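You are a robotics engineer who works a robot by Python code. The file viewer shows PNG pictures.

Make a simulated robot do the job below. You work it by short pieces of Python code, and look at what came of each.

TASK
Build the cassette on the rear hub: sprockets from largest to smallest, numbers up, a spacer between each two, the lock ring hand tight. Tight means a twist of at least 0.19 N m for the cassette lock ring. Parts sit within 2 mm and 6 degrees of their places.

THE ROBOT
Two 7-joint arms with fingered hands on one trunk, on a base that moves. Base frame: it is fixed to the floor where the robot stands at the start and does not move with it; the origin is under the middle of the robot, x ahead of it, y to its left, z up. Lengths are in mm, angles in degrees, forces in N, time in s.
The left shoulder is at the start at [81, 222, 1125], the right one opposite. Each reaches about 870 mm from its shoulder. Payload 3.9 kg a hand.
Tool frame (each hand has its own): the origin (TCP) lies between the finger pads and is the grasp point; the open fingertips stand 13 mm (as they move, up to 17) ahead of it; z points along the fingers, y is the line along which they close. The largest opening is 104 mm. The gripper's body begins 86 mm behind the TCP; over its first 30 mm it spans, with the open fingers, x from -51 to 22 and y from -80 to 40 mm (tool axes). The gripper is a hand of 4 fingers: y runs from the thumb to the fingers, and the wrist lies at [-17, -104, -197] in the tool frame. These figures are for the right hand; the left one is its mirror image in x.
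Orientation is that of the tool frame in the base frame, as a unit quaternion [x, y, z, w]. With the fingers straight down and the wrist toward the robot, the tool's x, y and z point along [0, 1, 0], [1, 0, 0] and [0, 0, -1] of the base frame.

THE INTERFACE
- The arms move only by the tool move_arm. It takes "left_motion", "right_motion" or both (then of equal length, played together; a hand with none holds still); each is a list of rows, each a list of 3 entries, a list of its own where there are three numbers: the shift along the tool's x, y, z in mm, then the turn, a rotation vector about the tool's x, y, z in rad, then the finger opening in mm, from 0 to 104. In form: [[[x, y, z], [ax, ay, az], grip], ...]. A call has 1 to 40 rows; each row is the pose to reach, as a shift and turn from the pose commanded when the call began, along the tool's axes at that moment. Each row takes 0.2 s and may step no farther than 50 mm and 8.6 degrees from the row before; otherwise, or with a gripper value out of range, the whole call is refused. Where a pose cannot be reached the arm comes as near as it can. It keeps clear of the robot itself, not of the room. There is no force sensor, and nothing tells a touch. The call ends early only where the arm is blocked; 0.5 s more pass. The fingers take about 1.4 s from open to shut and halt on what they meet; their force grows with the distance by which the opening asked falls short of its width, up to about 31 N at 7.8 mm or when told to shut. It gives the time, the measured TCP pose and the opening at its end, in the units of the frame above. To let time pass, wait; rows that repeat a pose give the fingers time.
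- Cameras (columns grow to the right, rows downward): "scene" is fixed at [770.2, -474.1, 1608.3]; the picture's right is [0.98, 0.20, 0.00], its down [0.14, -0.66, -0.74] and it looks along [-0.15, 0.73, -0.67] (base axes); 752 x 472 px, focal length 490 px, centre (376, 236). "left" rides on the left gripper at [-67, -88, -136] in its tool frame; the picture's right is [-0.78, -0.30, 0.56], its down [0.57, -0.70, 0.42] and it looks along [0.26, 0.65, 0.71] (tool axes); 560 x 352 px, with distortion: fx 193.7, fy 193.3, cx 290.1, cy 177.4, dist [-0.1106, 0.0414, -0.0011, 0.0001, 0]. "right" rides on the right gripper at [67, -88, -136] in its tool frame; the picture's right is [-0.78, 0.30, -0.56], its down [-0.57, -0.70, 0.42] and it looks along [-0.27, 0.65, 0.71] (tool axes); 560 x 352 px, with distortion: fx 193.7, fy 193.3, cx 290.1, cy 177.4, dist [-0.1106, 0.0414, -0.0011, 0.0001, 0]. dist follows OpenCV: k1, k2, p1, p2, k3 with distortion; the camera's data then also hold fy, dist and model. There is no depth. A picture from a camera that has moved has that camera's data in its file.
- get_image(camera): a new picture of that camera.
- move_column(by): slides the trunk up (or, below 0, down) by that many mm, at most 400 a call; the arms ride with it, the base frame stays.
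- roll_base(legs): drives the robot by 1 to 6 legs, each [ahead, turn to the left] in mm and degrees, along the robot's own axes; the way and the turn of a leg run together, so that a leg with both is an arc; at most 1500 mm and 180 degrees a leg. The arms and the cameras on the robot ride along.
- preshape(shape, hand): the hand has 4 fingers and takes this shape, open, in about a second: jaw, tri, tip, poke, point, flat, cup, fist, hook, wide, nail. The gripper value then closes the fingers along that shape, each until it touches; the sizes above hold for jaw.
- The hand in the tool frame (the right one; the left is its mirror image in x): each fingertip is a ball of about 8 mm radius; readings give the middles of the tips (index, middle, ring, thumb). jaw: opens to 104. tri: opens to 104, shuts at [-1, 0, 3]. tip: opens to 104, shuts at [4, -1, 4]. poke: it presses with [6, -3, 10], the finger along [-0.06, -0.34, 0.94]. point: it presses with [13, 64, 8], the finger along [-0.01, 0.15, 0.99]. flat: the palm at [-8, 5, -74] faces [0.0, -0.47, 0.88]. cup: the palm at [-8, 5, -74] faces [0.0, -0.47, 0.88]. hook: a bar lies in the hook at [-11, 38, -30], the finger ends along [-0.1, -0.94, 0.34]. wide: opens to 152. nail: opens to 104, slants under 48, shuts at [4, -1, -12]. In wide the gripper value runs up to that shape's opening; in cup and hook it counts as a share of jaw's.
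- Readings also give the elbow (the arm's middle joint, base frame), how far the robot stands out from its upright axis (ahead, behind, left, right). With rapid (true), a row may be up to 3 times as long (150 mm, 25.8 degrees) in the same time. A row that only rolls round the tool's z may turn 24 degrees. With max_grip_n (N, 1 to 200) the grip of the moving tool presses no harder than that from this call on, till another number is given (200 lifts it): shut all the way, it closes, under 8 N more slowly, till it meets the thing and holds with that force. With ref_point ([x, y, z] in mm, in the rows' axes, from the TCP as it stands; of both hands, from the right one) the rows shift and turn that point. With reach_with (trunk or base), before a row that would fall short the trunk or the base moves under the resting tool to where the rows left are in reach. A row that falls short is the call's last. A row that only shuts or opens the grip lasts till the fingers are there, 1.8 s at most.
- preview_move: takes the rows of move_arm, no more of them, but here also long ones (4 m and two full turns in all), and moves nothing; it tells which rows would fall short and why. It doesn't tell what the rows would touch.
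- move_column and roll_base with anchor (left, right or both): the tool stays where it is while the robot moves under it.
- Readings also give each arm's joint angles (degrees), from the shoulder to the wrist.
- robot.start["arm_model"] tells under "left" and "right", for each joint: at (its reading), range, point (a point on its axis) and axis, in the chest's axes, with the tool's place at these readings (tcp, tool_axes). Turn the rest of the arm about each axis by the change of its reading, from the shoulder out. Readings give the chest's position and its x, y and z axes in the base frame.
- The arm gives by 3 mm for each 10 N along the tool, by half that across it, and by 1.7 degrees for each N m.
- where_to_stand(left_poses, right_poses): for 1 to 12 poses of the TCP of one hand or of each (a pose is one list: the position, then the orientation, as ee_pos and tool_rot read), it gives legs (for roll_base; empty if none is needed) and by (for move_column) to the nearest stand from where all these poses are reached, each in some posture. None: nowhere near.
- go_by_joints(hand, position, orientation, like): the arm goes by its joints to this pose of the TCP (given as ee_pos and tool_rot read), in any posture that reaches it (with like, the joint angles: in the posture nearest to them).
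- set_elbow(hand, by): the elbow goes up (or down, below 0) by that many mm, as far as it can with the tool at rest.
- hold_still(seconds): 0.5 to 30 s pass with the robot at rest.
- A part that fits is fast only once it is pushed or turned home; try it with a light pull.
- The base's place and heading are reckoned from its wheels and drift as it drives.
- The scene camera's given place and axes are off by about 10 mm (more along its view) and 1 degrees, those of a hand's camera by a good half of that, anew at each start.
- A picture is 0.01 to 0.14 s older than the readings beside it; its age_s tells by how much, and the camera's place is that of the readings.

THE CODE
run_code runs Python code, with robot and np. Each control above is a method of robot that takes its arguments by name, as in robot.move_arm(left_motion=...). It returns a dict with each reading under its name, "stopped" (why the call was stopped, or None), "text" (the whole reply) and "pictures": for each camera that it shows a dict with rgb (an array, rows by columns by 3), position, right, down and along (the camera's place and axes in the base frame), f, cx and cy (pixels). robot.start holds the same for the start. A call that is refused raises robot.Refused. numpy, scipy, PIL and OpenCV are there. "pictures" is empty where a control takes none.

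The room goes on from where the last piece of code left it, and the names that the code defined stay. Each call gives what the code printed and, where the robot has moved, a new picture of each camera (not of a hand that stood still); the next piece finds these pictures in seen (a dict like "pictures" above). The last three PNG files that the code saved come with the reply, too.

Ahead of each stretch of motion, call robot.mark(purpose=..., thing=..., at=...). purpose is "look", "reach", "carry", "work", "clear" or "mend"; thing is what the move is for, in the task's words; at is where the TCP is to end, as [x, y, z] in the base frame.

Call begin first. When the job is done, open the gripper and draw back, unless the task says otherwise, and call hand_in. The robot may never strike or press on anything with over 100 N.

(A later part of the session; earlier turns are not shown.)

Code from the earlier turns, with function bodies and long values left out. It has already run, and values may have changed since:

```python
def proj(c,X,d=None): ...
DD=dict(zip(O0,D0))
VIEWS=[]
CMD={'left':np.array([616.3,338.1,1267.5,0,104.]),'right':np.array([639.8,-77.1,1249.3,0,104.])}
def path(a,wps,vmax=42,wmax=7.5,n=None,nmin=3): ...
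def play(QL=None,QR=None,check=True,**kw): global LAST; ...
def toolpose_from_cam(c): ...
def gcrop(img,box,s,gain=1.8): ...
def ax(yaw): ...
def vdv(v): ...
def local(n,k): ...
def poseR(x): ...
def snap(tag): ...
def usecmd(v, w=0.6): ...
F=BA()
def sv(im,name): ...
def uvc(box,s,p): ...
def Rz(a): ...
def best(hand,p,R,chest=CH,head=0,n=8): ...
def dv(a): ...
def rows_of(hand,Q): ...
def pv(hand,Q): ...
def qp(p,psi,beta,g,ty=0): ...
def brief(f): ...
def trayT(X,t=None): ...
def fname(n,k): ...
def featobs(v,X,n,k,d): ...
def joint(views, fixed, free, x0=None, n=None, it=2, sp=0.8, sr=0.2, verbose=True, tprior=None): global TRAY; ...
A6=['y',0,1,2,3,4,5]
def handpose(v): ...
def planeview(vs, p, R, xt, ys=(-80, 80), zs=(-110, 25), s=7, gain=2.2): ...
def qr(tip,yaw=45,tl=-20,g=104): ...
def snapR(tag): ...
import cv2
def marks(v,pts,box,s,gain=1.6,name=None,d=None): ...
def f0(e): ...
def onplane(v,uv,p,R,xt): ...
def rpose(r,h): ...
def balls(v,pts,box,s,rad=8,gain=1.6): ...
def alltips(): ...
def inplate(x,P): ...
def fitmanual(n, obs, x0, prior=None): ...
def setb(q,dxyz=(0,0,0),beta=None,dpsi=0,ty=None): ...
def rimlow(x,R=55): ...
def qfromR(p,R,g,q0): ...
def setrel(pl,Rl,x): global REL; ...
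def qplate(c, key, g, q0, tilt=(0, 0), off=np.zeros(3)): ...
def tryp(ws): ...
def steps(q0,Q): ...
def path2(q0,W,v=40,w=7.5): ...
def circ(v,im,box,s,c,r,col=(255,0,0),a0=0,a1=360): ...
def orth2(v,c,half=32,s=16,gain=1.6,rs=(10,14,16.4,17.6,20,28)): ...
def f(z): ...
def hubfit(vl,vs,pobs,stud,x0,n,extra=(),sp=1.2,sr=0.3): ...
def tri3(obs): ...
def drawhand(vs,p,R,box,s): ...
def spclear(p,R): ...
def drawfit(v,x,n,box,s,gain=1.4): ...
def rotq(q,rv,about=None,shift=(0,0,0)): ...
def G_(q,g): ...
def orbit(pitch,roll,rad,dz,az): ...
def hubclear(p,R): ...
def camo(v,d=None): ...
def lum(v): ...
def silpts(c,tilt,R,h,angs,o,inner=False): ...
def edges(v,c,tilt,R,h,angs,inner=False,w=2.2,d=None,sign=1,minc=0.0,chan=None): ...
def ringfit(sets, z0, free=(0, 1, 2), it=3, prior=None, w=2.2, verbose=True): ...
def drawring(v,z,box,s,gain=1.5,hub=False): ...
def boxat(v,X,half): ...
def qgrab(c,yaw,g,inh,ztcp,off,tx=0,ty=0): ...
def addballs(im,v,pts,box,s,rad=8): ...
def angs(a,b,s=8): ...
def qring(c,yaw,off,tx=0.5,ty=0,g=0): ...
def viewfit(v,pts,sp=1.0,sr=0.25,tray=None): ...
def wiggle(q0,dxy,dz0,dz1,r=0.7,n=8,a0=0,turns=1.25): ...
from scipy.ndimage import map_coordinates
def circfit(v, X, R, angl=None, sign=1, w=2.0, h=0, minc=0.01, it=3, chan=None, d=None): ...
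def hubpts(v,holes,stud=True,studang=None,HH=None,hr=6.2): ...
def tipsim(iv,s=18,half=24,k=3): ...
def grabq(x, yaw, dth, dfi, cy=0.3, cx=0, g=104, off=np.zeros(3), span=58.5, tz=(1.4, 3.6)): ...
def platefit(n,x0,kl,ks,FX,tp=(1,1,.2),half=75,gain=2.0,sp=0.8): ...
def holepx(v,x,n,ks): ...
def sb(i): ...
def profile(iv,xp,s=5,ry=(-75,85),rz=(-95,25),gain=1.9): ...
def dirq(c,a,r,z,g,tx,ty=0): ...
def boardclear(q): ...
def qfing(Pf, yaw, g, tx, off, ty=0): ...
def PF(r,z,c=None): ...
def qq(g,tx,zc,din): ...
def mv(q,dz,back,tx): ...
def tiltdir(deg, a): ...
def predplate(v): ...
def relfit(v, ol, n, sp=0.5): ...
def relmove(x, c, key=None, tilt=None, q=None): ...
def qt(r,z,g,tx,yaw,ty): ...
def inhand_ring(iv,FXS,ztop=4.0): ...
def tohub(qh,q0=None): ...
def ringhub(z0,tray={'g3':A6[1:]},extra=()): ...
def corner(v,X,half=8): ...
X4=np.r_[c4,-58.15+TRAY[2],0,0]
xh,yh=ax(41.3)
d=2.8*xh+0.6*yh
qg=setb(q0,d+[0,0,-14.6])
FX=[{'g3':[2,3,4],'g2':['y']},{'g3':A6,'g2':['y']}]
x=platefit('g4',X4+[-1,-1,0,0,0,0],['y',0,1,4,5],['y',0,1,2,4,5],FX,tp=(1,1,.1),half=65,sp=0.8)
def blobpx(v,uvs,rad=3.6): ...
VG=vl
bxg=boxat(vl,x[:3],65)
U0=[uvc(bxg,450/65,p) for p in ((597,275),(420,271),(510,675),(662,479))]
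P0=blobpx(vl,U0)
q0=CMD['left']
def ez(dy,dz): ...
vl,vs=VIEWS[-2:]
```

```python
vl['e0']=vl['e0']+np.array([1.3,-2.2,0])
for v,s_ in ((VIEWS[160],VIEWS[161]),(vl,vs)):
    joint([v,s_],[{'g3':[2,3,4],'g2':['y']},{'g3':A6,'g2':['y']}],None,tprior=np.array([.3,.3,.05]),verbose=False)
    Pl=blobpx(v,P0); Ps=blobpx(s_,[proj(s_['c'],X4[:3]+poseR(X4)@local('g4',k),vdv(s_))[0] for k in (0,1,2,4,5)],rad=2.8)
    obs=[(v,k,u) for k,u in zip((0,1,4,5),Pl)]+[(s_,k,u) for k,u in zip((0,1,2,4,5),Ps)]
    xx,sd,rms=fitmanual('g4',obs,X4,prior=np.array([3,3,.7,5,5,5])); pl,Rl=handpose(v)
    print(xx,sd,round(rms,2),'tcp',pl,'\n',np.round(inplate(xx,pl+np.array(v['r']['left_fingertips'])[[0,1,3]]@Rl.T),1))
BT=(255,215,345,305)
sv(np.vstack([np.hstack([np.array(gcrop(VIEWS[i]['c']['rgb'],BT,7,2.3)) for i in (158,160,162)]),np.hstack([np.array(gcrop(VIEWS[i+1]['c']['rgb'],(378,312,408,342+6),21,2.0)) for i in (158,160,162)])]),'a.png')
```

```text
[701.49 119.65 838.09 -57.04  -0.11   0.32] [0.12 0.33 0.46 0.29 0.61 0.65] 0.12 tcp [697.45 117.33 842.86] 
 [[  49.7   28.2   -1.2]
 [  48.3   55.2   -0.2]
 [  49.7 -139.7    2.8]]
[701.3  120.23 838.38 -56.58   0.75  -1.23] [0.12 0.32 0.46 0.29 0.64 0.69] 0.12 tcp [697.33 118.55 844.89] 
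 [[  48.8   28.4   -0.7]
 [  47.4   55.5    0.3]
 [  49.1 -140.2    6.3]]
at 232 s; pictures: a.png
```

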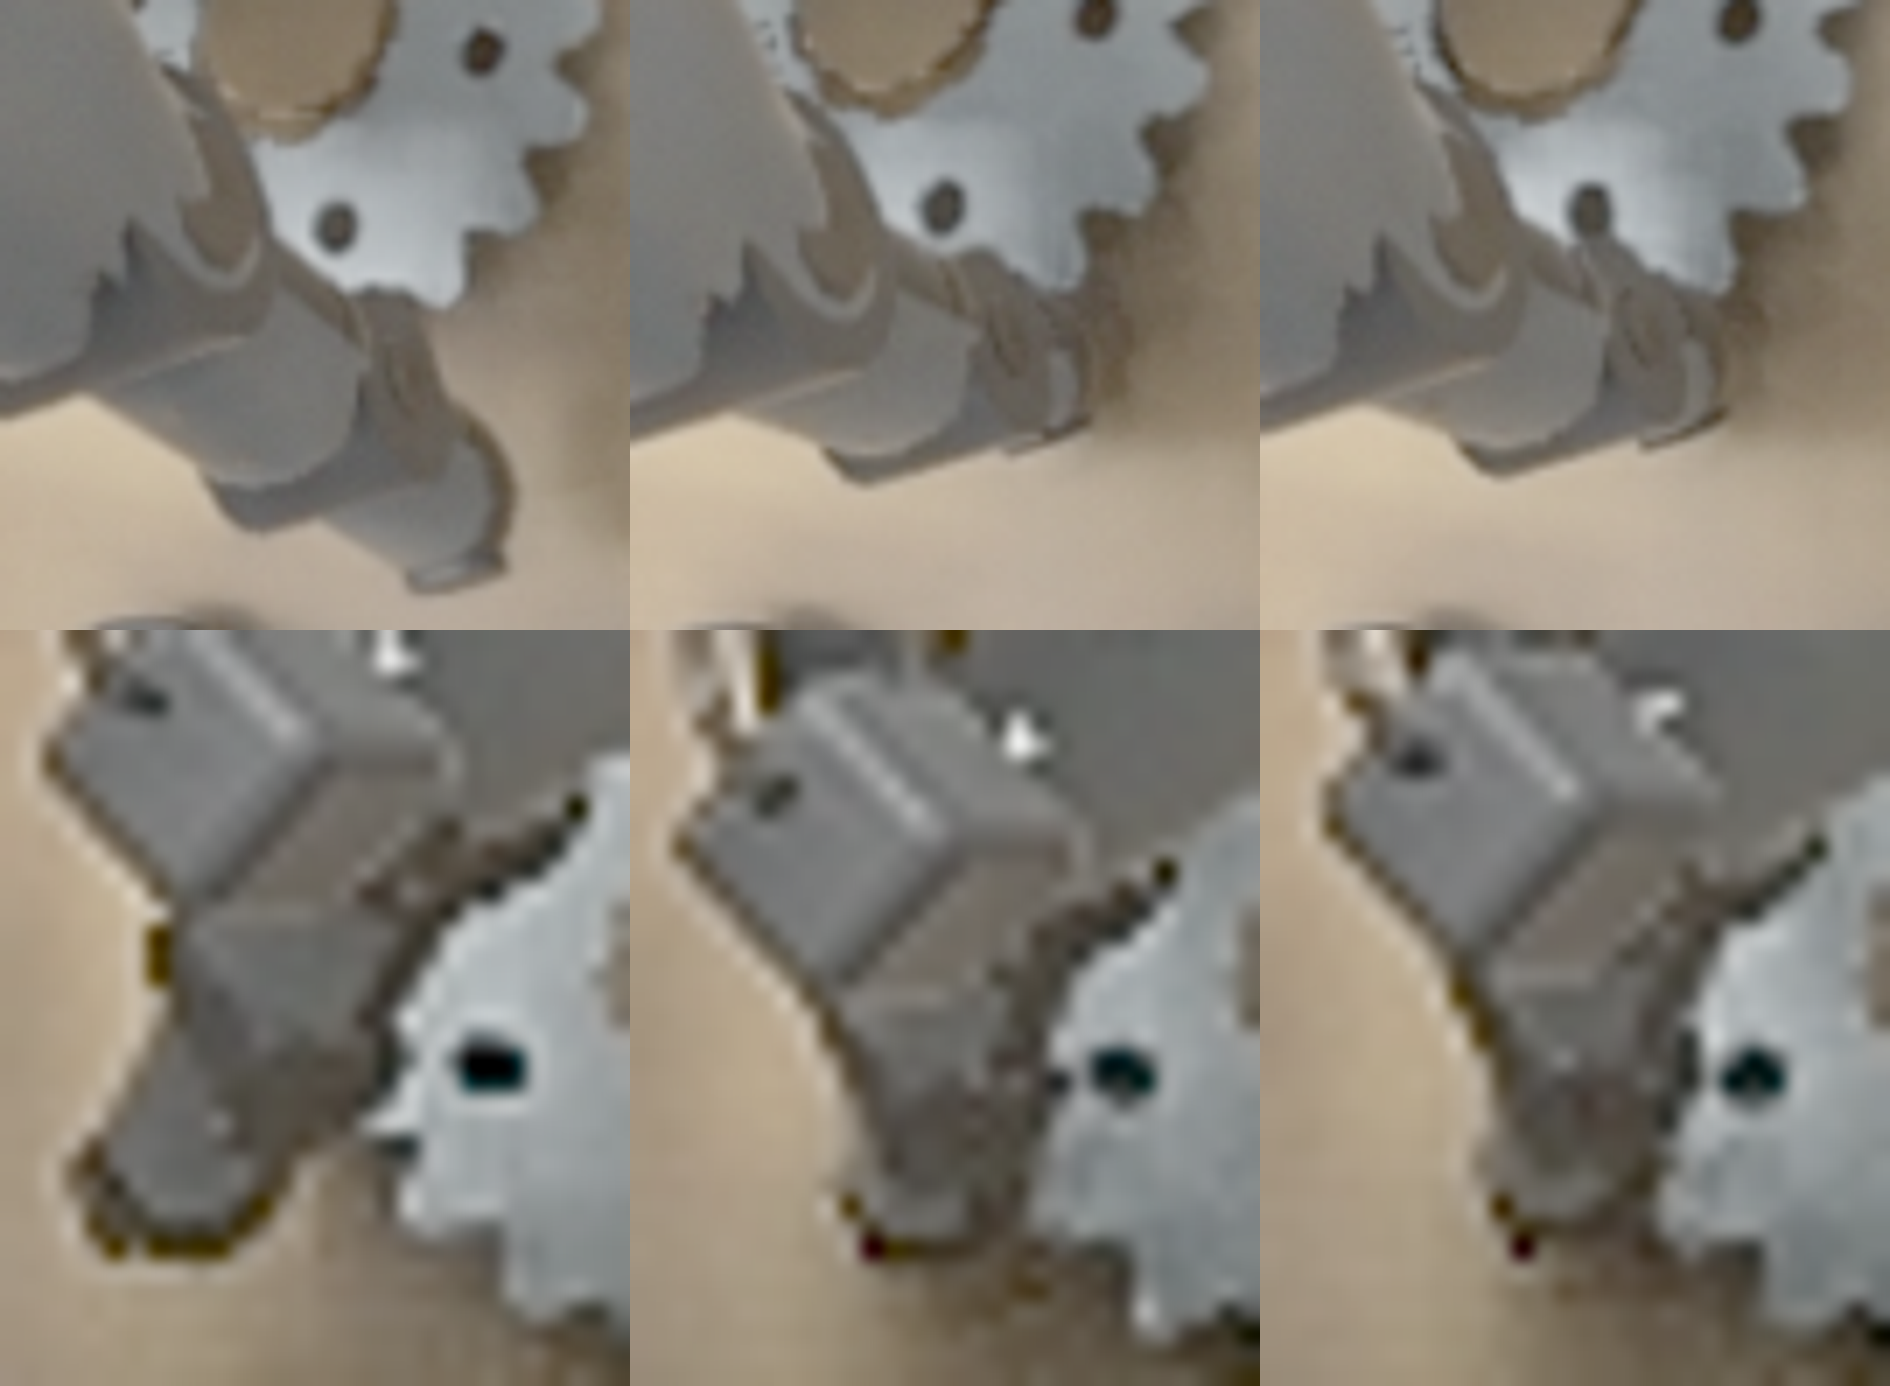

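```python
qc=VIEWS[160]['cmd'].copy()
def qx(dy,z,g,tx): q=setb(qc,dy*yh); q[2]=z; q[4]=g; q[5]=tx; return q
robot.mark(purpose='mend',thing='third sprocket',at=[float(a) for a in qx(-2.9,840.7,0,1.45)[:3]])
Q=np.array([qx(0.6,842.2,100,1.2),qx(-1,841.6,104,0.8),qx(-2.9,841.6,104,0.65),qx(-2.9,841.6,92,0.65),qx(-2.9,841.6,92,0.65),qx(-2.9,841.1,92,1.1),qx(-2.9,840.6,92,1.5)])
play(Q,max_grip_n=8); snap('g4 tipped'); vl,vs=VIEWS[-2:]; usecmd(vl,0.6); vl['e0']=vl['e0']+np.array([1.3,-2.2,0])
def fit4(x0,kl=(0,1,4,5),ks=(0,1,2,4,5),n='g4',FX=[{'g3':[2,3,4],'g2':['y']},{'g3':A6,'g2':['y']}],prior=(3,3,1.5,5,5,5),rl=3.6,rs=2.8):
    joint([vl,vs],FX,None,tprior=np.array([.5,.5,.05]),verbose=False)
    pr=lambda v,ks:[proj(v['c'],x0[:3]+poseR(x0)@local(n,k),v.get('d',vdv(v)))[0] for k in ks]
    Pl=blobpx(vl,pr(vl,kl),rl); Ps=blobpx(vs,pr(vs,ks),rs)
    obs=[(vl,k,u) for k,u in zip(kl,Pl)]+[(vs,k,u) for k,u in zip(ks,Ps)]
    xx,sd,rms=fitmanual(n,obs,x0,prior=np.array(prior,float)); pl,Rl=handpose(vl)
    print('plate',xx,'sd',sd,round(rms,2),'\ntrue-cmd',pl-CMD['left'][:3],'in hand',Rl.T@(xx[:3]-pl),'normal',np.degrees((Rl.T@poseR(xx))[:2,2]),'peg',trayT(F[n]),'\n',np.round(inplate(xx,pl+np.array(vl['r']['left_fingertips'])[[0,1,3]]@Rl.T),1))
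    bx=boxat(vl,xx[:3],65); sv(np.hstack([drawfit(vl,xx,n,bx,6.4,2.0),np.array(gcrop(vs['c']['rgb'],boxat(vs,xx[:3],41),10.15,1.4))]),'a.png'); return xx
x=fit4(X4+[-.5,-.5,0.5,1,0,0])
```

```text
t 234.3 stopped None cmd [693.68 118.19 840.6   41.3   92.     1.5    0.  ] d [0.42 0.41 1.7 ] yaw 41.33 tilt [-0.39 -0.58] grip 91.2
views 164 165 cam-cmd [-0.22 -1.7   1.24] rot err [-0.72 -0.23 -0.05] tips [[-12.6, 54.4, 3.8], [10.7, 53.7, 3.1], [29.5, -6.7, -54.9], [0.0, -54.4, 3.8]]
plate [701.14 119.8  838.08 -56.65  -0.5    0.19] sd [0.13 0.39 0.56 0.29 0.6  0.65] 0.09 
true-cmd [ 2.48 -1.54  1.53] in hand [-0.9   5.86  3.99] normal [-0.06 -0.16] peg [701.76 120.79 838.14] 
 [[  49.9   27.7    0.1]
 [  49.2   54.9    0.7]
 [  60.3 -139.5    0.4]]
at 234 s; pictures: scene, left, a.png
```

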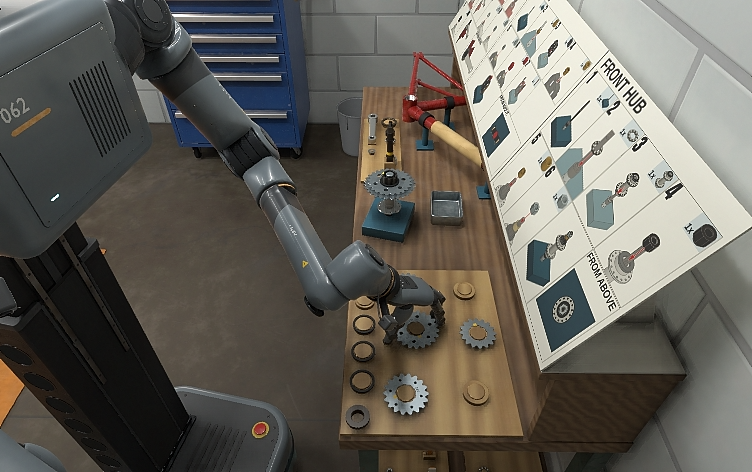

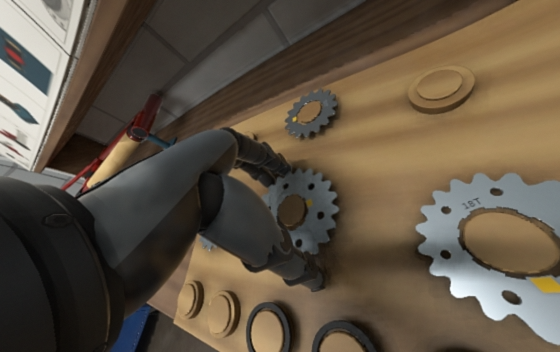

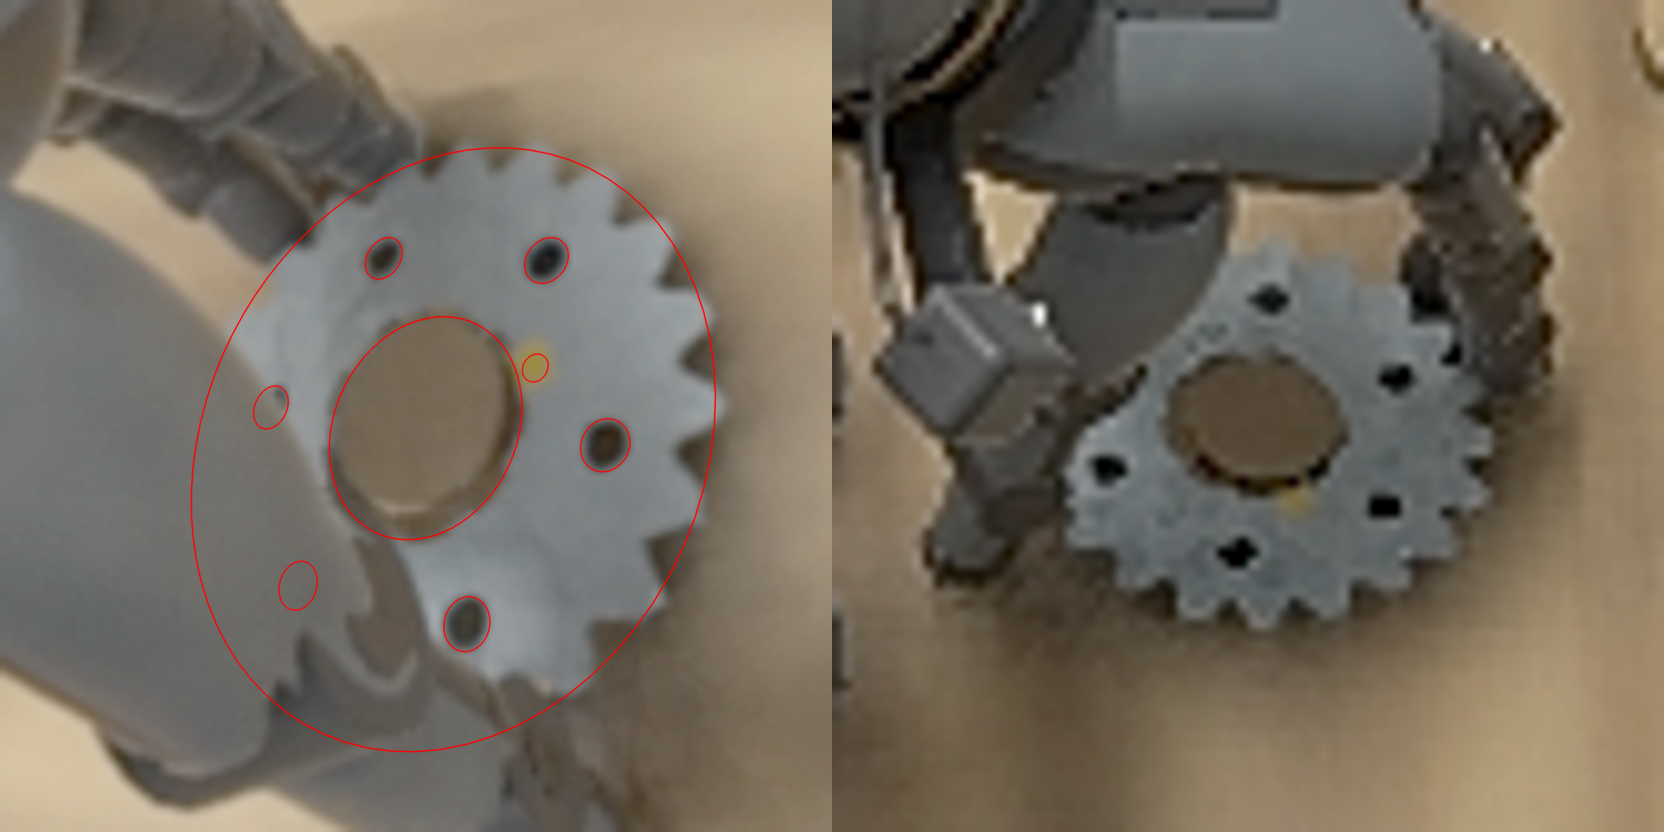

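```python
play(np.array([qx(-2.9,840.2,92,2.3),qx(-2.9,839.7,92,3.2)]),max_grip_n=8); snap('g4 tipped2'); vl,vs=VIEWS[-2:]; usecmd(vl,0.6); vl['e0']=vl['e0']+np.array([1.3,-2.2,0])
x=fit4(x)
```

```text
t 235.0 stopped None cmd [693.68 118.19 839.7   41.3   92.     3.2    0.  ] d [0.82 0.91 3.4 ] yaw 41.33 tilt [-1.68 -1.5 ] grip 91.6
views 166 167 cam-cmd [-0.25  0.39  3.91] rot err [-0.77  0.02  0.03] tips [[-12.6, 54.4, 3.8], [10.7, 53.7, 3.1], [29.5, -6.7, -54.9], [0.0, -54.4, 3.8]]
plate [701.17 119.95 837.87 -56.79  -0.1   -0.08] sd [0.13 0.39 0.57 0.29 0.63 0.69] 0.1 
true-cmd [ 2.18 -1.71  4.07] in hand [-0.88  6.51  5.65] normal [ 0.01 -2.24] peg [701.79 120.8  838.14] 
 [[  49.3   27.5   -0. ]
 [  48.6   55.     0.7]
 [  60.8 -139.6    4.2]]
at 235 s; pictures: scene, a.png
```

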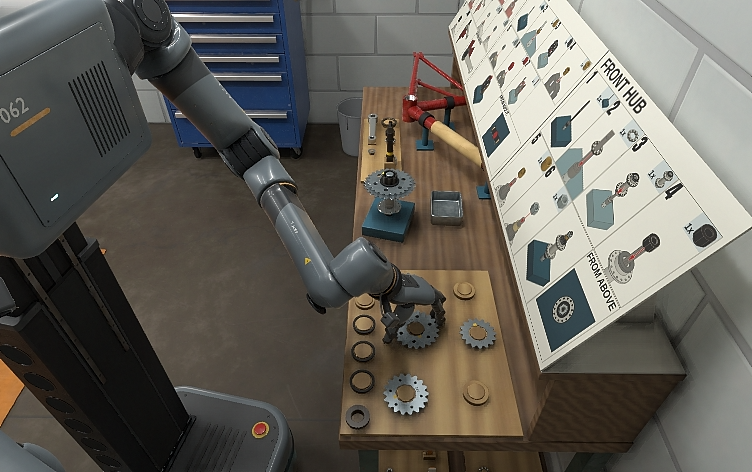

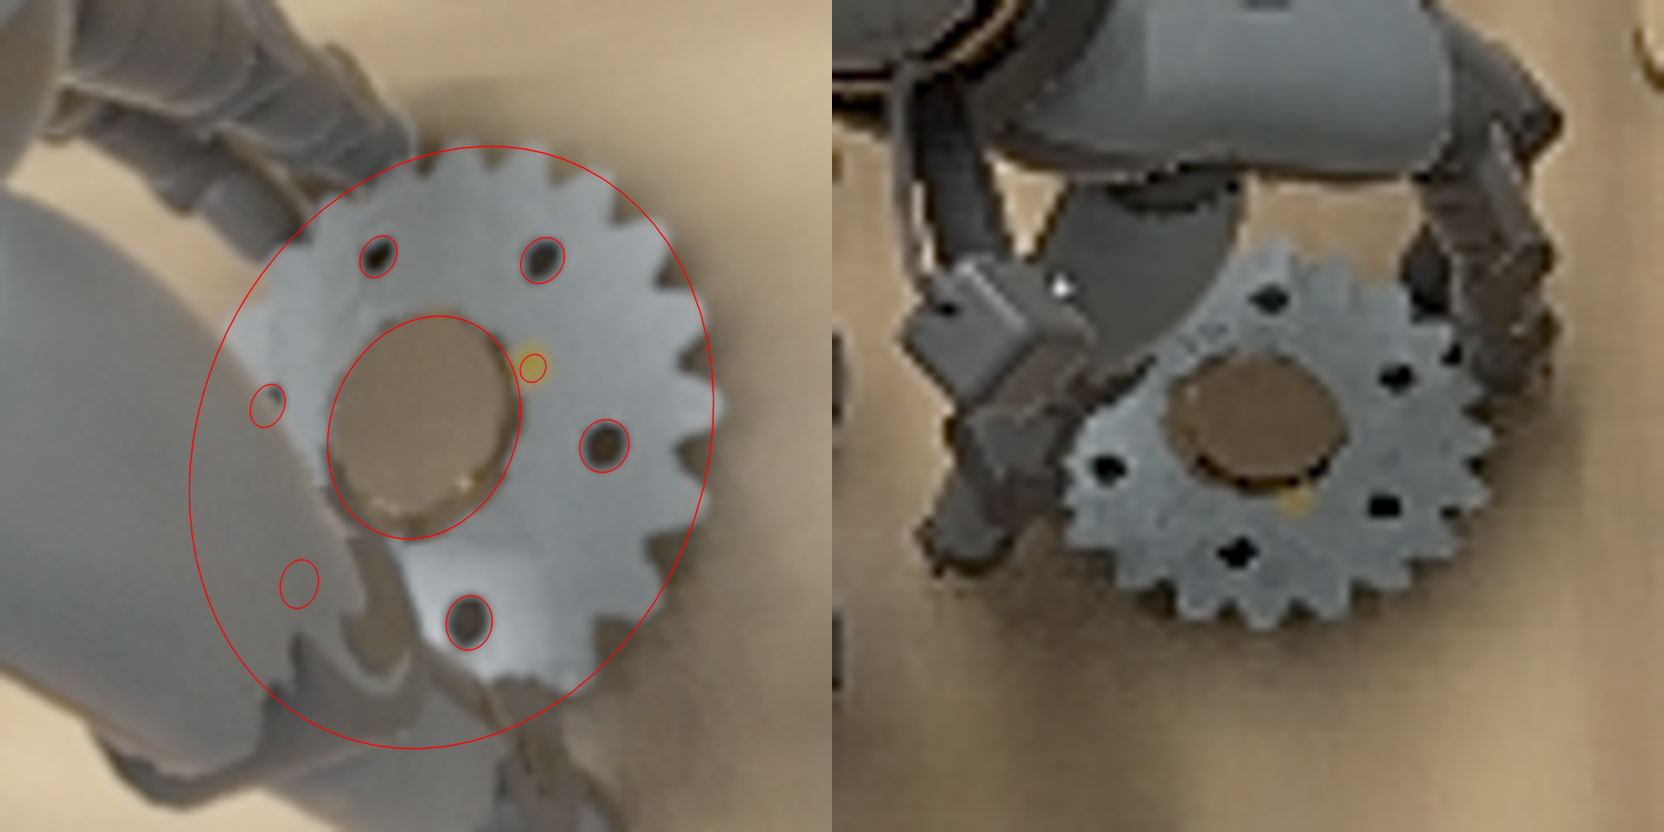

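```python
BT=(250,225,335,300)
def th(i):
    v=VIEWS[i]; im=np.array(gcrop(v['c']['rgb'],BT,7,2.3)); t=v['r']['left_fingertips'][3]
    p,R=toolpose_from_cam(v['c']); uv=proj(v['c'],p+R@np.array(t),DD['left'])[0]; cv2.circle(im,tuple(((uv+.5-BT[:2])*7).astype(int)),4,(255,0,0),-1)
    for gx in range(0,595,70): cv2.line(im,(gx,0),(gx,8),(0,255,0),1)
    for gy in range(0,525,70):
        for gx in range(0,595,70): cv2.drawMarker(im,(gx,gy),(0,255,0),cv2.MARKER_CROSS,6,1)
    cv2.putText(im,'%d %s'%(i,t),(5,515),0,0.6,(0,0,255),2); return im
sv(np.vstack([np.hstack([th(i) for i in (38,160,162)]),np.hstack([th(i) for i in (166,128,114)])]),'a.png')
BT=(235,140,315,210)
def fi(i):
    v=VIEWS[i]; im=np.array(gcrop(v['c']['rgb'],BT,7,2.3)); p,R=toolpose_from_cam(v['c'])
    for t in v['r']['left_fingertips'][:2]:
        uv=proj(v['c'],p+R@np.array(t),DD['left'])[0]; cv2.circle(im,tuple(((uv+.5-BT[:2])*7).astype(int)),4,(255,0,0),-1)
    for gy in range(0,490,70):
        for gx in range(0,560,70): cv2.drawMarker(im,(gx,gy),(0,255,0),cv2.MARKER_CROSS,6,1)
    cv2.putText(im,'%d %s'%(i,[t[1] for t in v['r']['left_fingertips'][:2]]),(5,480),0,0.6,(0,0,255),2); return im
sv(np.vstack([np.hstack([fi(i) for i in (158,160,162)]),np.hstack([fi(i) for i in (166,44,114)])]),'b.png')
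```

```text
at 235 s; pictures: a.png, b.png
```

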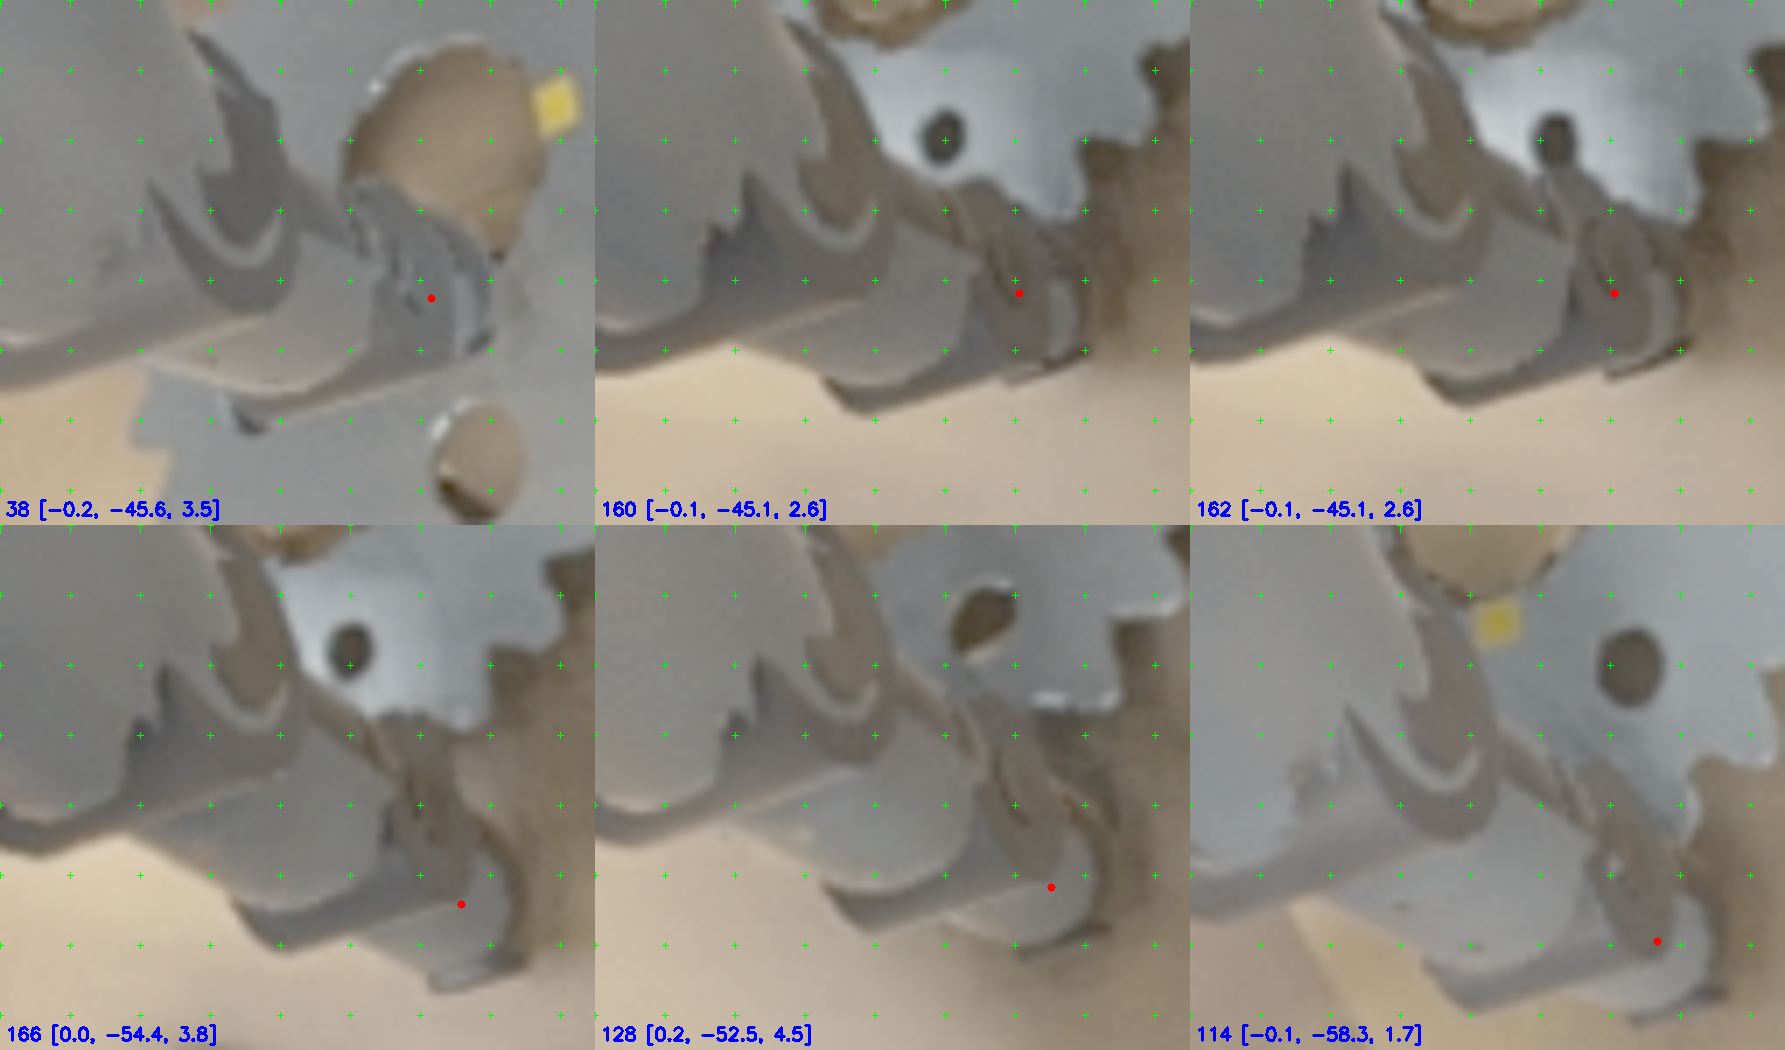

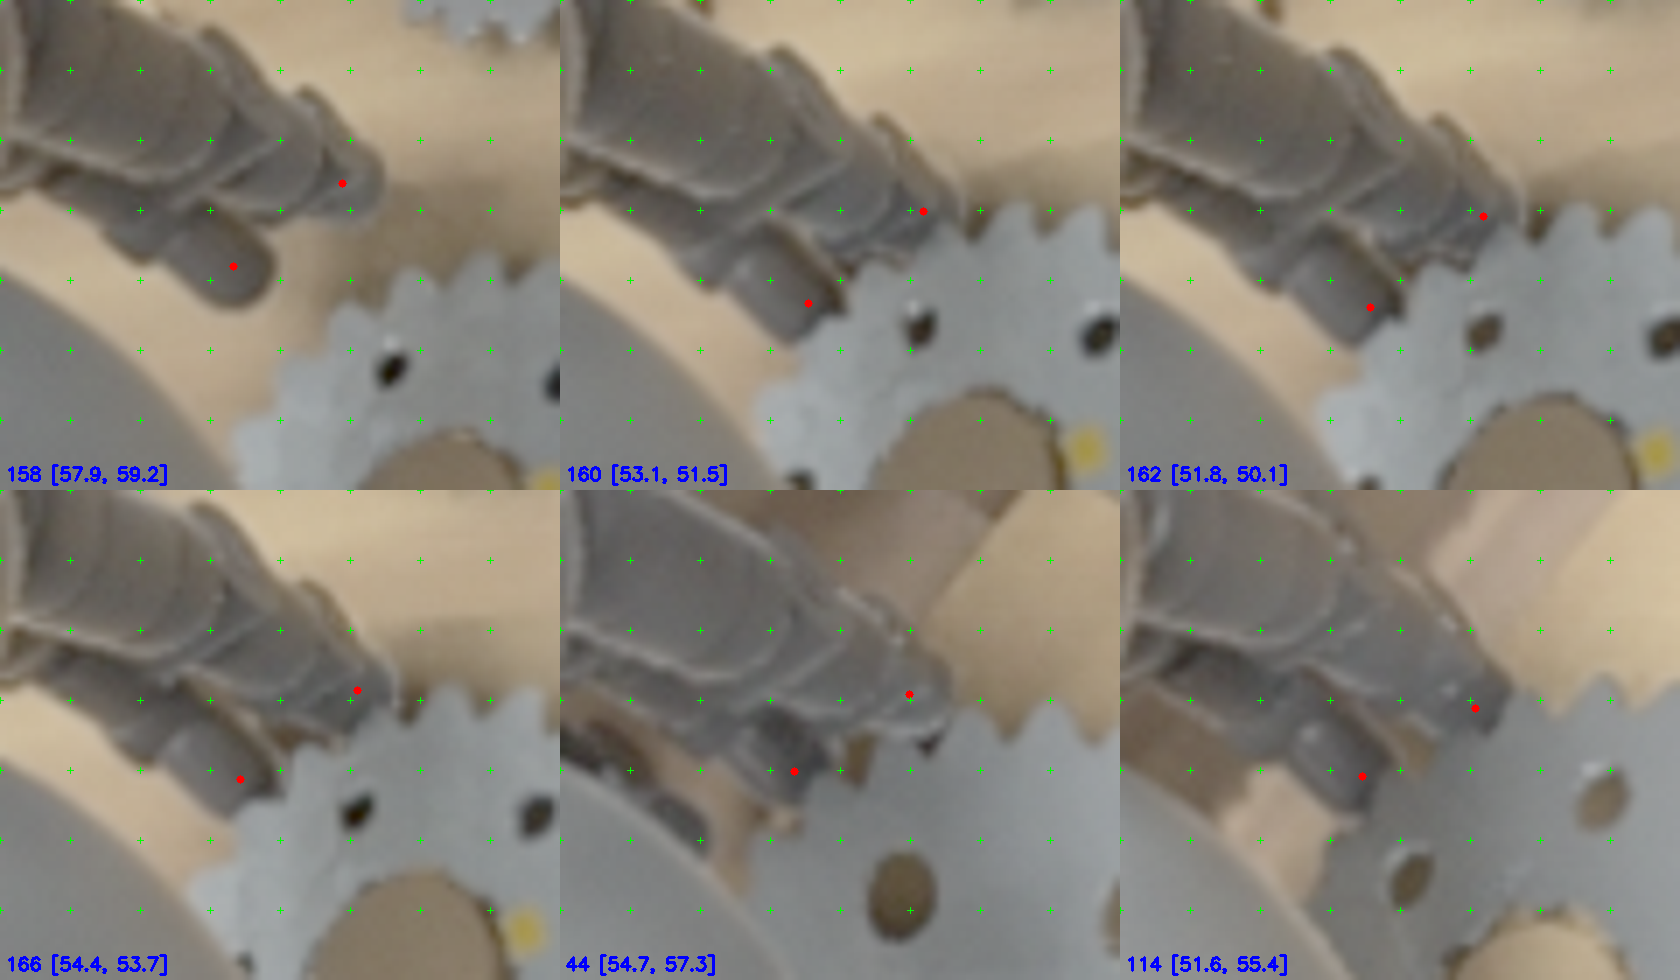

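```python
Q=np.array([qx(-3.4,840.6,104,1.8),qx(-4.4,841.0,104,0.7),qx(-4.4,841.0,0,0.7),qx(-4.4,841.0,0,0.7)])
play(Q,max_grip_n=4.5); snap('g4 closed2'); vl,vs=VIEWS[-2:]; usecmd(vl,0.6); vl['e0']=vl['e0']+np.array([1.3,-2.2,0])
x=fit4(X4+[-.5,-.5,0,1,0,0])
```

```text
t 237.3 stopped None cmd [692.56 117.2  841.    41.3    0.     0.7    0.  ] d [ 0.64 -0.8   1.  ] yaw 41.33 tilt [-0.2  -0.16] grip 76.6
views 168 169 cam-cmd [-0.34 -2.54  1.34] rot err [-0.38  0.2   0.01] tips [[-10.9, 55.6, 3.2], [10.3, 54.8, 3.4], [29.8, -6.9, -59.8], [-0.2, -42.8, 3.1]]
plate [701.11 120.02 837.99 -56.39  -0.39   0.59] sd [0.14 0.4  0.56 0.29 0.59 0.64] 0.09 
true-cmd [ 1.83 -2.72  0.68] in hand [-0.27  8.72  3.65] normal [0.02 0.43] peg [701.77 120.77 838.14] 
 [[  48.1   28.5    0.8]
 [  47.3   54.2    0.6]
 [  51.5 -138.9    0.2]]
at 237 s; pictures: scene, left, a.png
```

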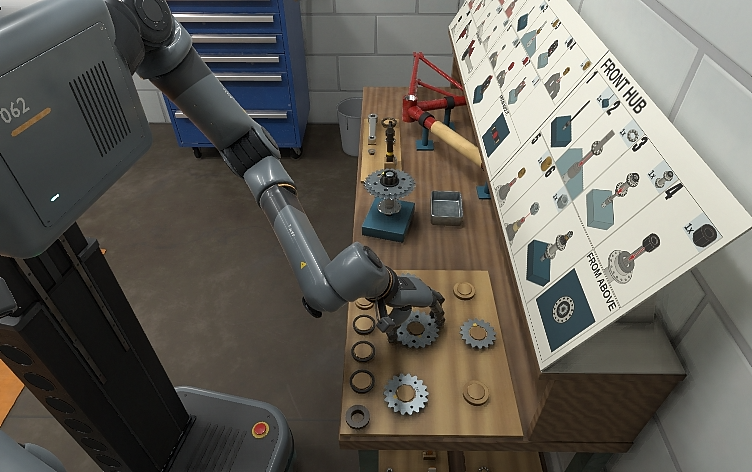

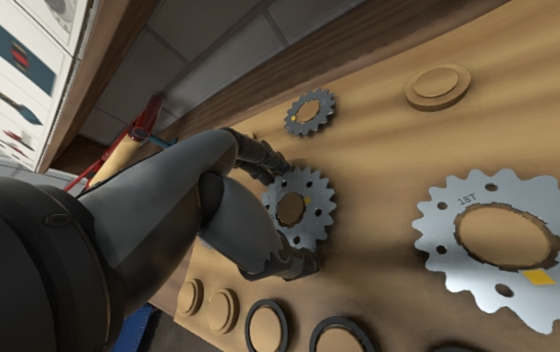

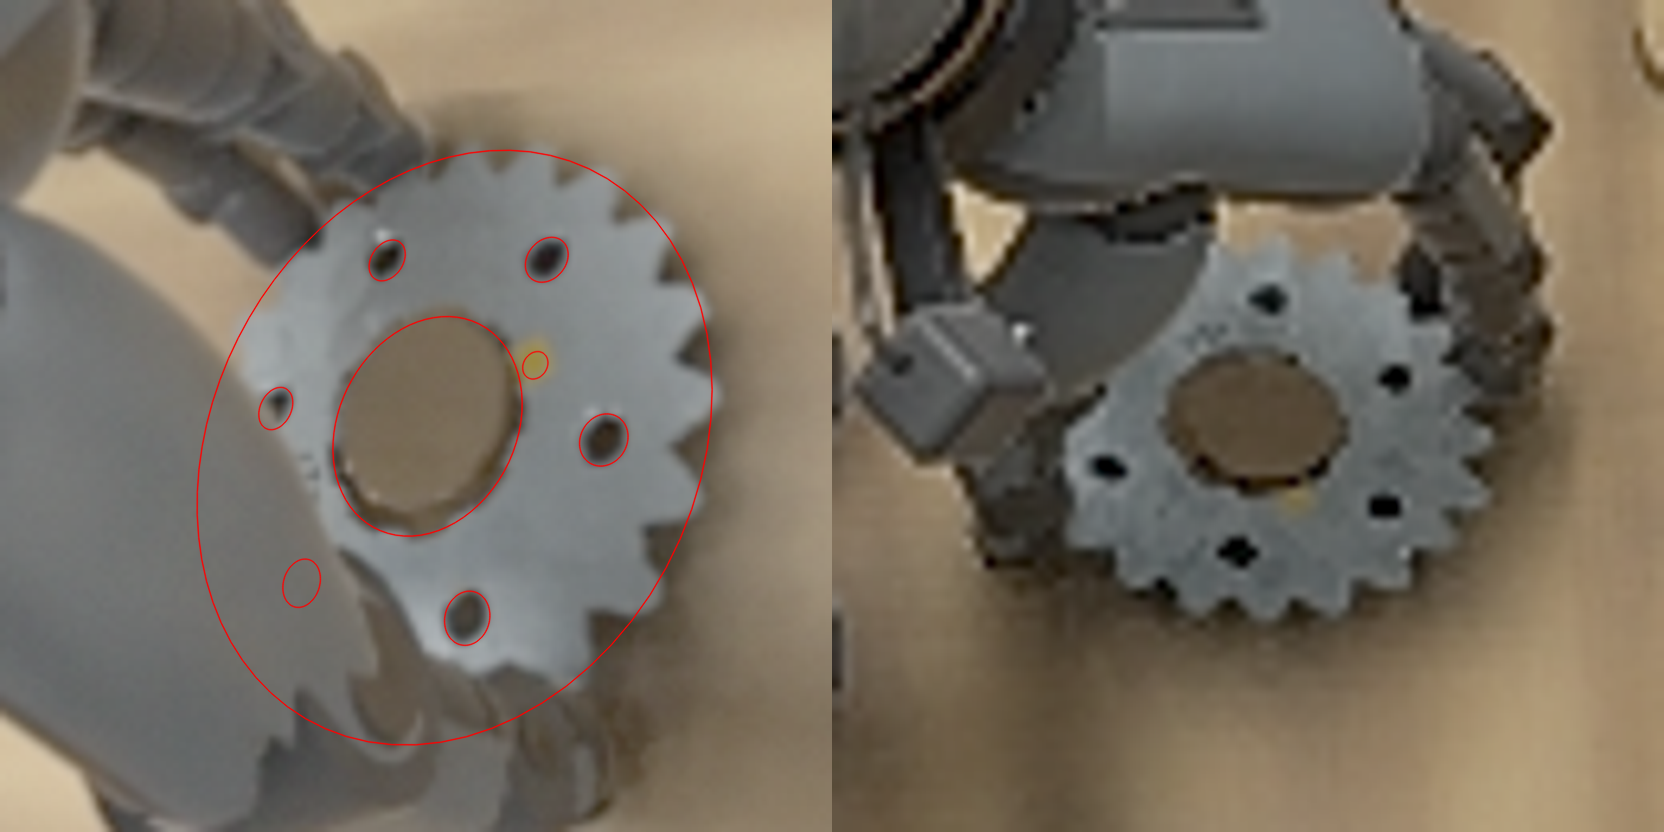

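```python
def pxs(v,x,n,ks): return blobpx(v,[proj(v['c'],x[:3]+poseR(x)@local(n,k),v['d'])[0] for k in ks])
P0=pxs(vl,x,'g4',(0,1,4,5)); VG=vl; bxg=boxat(vl,x[:3],65)
q0=CMD['left']
robot.mark(purpose='carry',thing='third sprocket',at=[587.0,429.0,964.0])
play(np.array([ez(1.2,0.2),ez(1.9,0.5),ez(1.9,0.9),ez(1.8,1.8),ez(1.7,3)]),max_grip_n=4.5); snap('g4 test2')
vl,vs=VIEWS[-2:]; usecmd(vl,0.6); vl['e0']=vl['e0']+np.array([1.3,-2.2,0]); print(blobpx(vl,P0)-P0)
x=fit4(x+[0.5,0.5,2,0,0,0])
```

```text
t 238.9 stopped None cmd [693.83 118.32 844.    41.3    0.     0.7    0.  ] d [-0.63 -0.02 -0.3 ] yaw 41.48 tilt [-0.7  -0.44] grip 76.9
views 170 171 cam-cmd [ 0.26 -2.13  1.23] rot err [-0.03  0.2  -0.15] tips [[-10.9, 55.6, 3.2], [10.9, 55.1, 3.4], [29.2, -6.0, -61.7], [-0.2, -42.8, 3.1]]
[[-0.12 -0.02]
 [ 0.39  0.48]
 [ 0.53  0.44]
 [ 0.18  0.29]]
plate [701.65 120.94 839.96 -56.16  -1.78  -0.03] sd [0.14 0.4  0.56 0.29 0.58 0.62] 0.11 
true-cmd [ 1.46 -2.43 -0.17] in hand [-0.42  8.14  3.78] normal [1.49 0.5 ] peg [701.78 120.77 838.14] 
 [[  48.6   28.8    0.7]
 [  48.3   54.8    1.1]
 [  50.9 -138.9    0.2]]
at 239 s; pictures: scene, a.png
```

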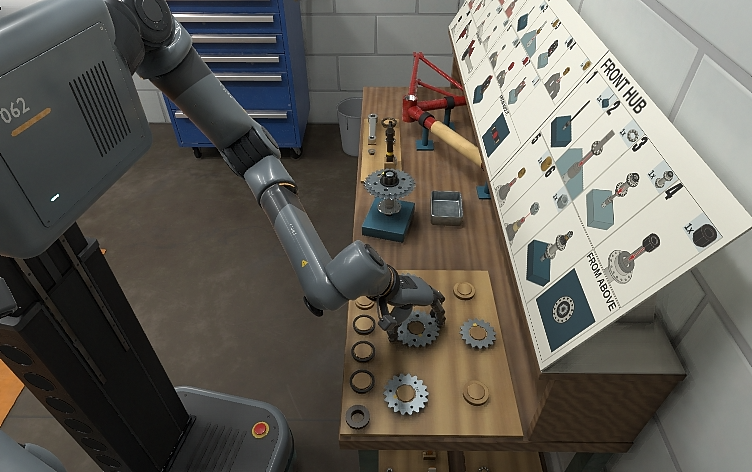

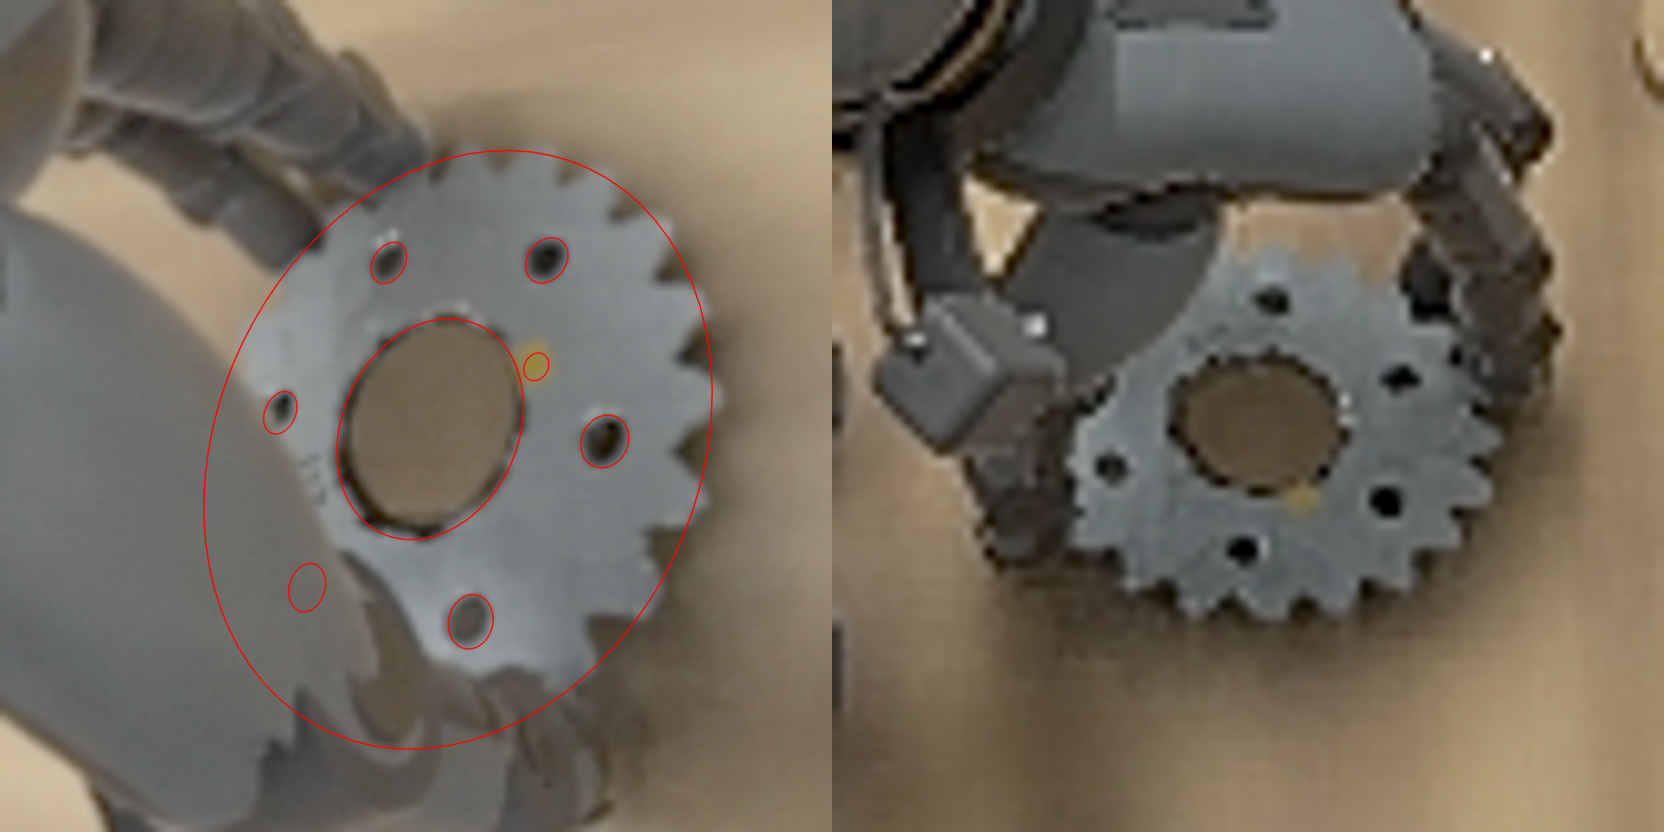

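```python
P1=blobpx(vl,P0)
play(np.array([ez(1.7,4.5),ez(1.7,6)]),max_grip_n=4.5); snap('g4 test3'); P2=blobpx(VIEWS[-2],P1); print(P2-P1)
LAST=robot.hold_still(seconds=2); snap('g4 test4'); vl,vs=VIEWS[-2:]; usecmd(vl,0.6); vl['e0']=vl['e0']+np.array([1.3,-2.2,0]); print(blobpx(vl,P2)-P2)
x=fit4(x+[0,0,3,0,0,0])
```

```text
t 239.6 stopped None cmd [693.83 118.32 847.    41.3    0.     0.7    0.  ] d [1.47 0.28 0.2 ] yaw 41.48 tilt [-0.7  -0.44] grip 76.9
views 172 173 cam-cmd [-0.39 -1.01  0.42] rot err [ 0.02  0.01 -0.01] tips [[-10.9, 55.6, 3.2], [10.9, 55.1, 3.4], [29.2, -6.0, -61.7], [-0.2, -42.8, 3.1]]
[[ 0.03  0.06]
 [-0.06  0.03]
 [-0.21  0.45]
 [ 0.19 -0.21]]
views 174 175 cam-cmd [-0.36 -1.08  0.14] rot err [0.02 0.03 0.  ] tips [[-10.9, 55.6, 3.2], [10.9, 55.1, 3.4], [29.2, -6.0, -61.7], [-0.2, -42.8, 3.1]]
[[-0.    0.02]
 [-0.02  0.03]
 [ 0.08 -0.17]
 [-0.03 -0.02]]
plate [701.87 120.62 842.98 -56.06  -2.65  -0.12] sd [0.14 0.4  0.55 0.28 0.56 0.61] 0.14 
true-cmd [ 1.75 -2.44 -0.33] in hand [-0.58  7.89  3.6 ] normal [2.04 1.01] peg [701.79 120.78 838.14] 
 [[  48.8   29.1    0.9]
 [  48.6   54.9    1.4]
 [  50.7 -139.1   -0.4]]
at 242 s; pictures: scene, left, a.png
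```

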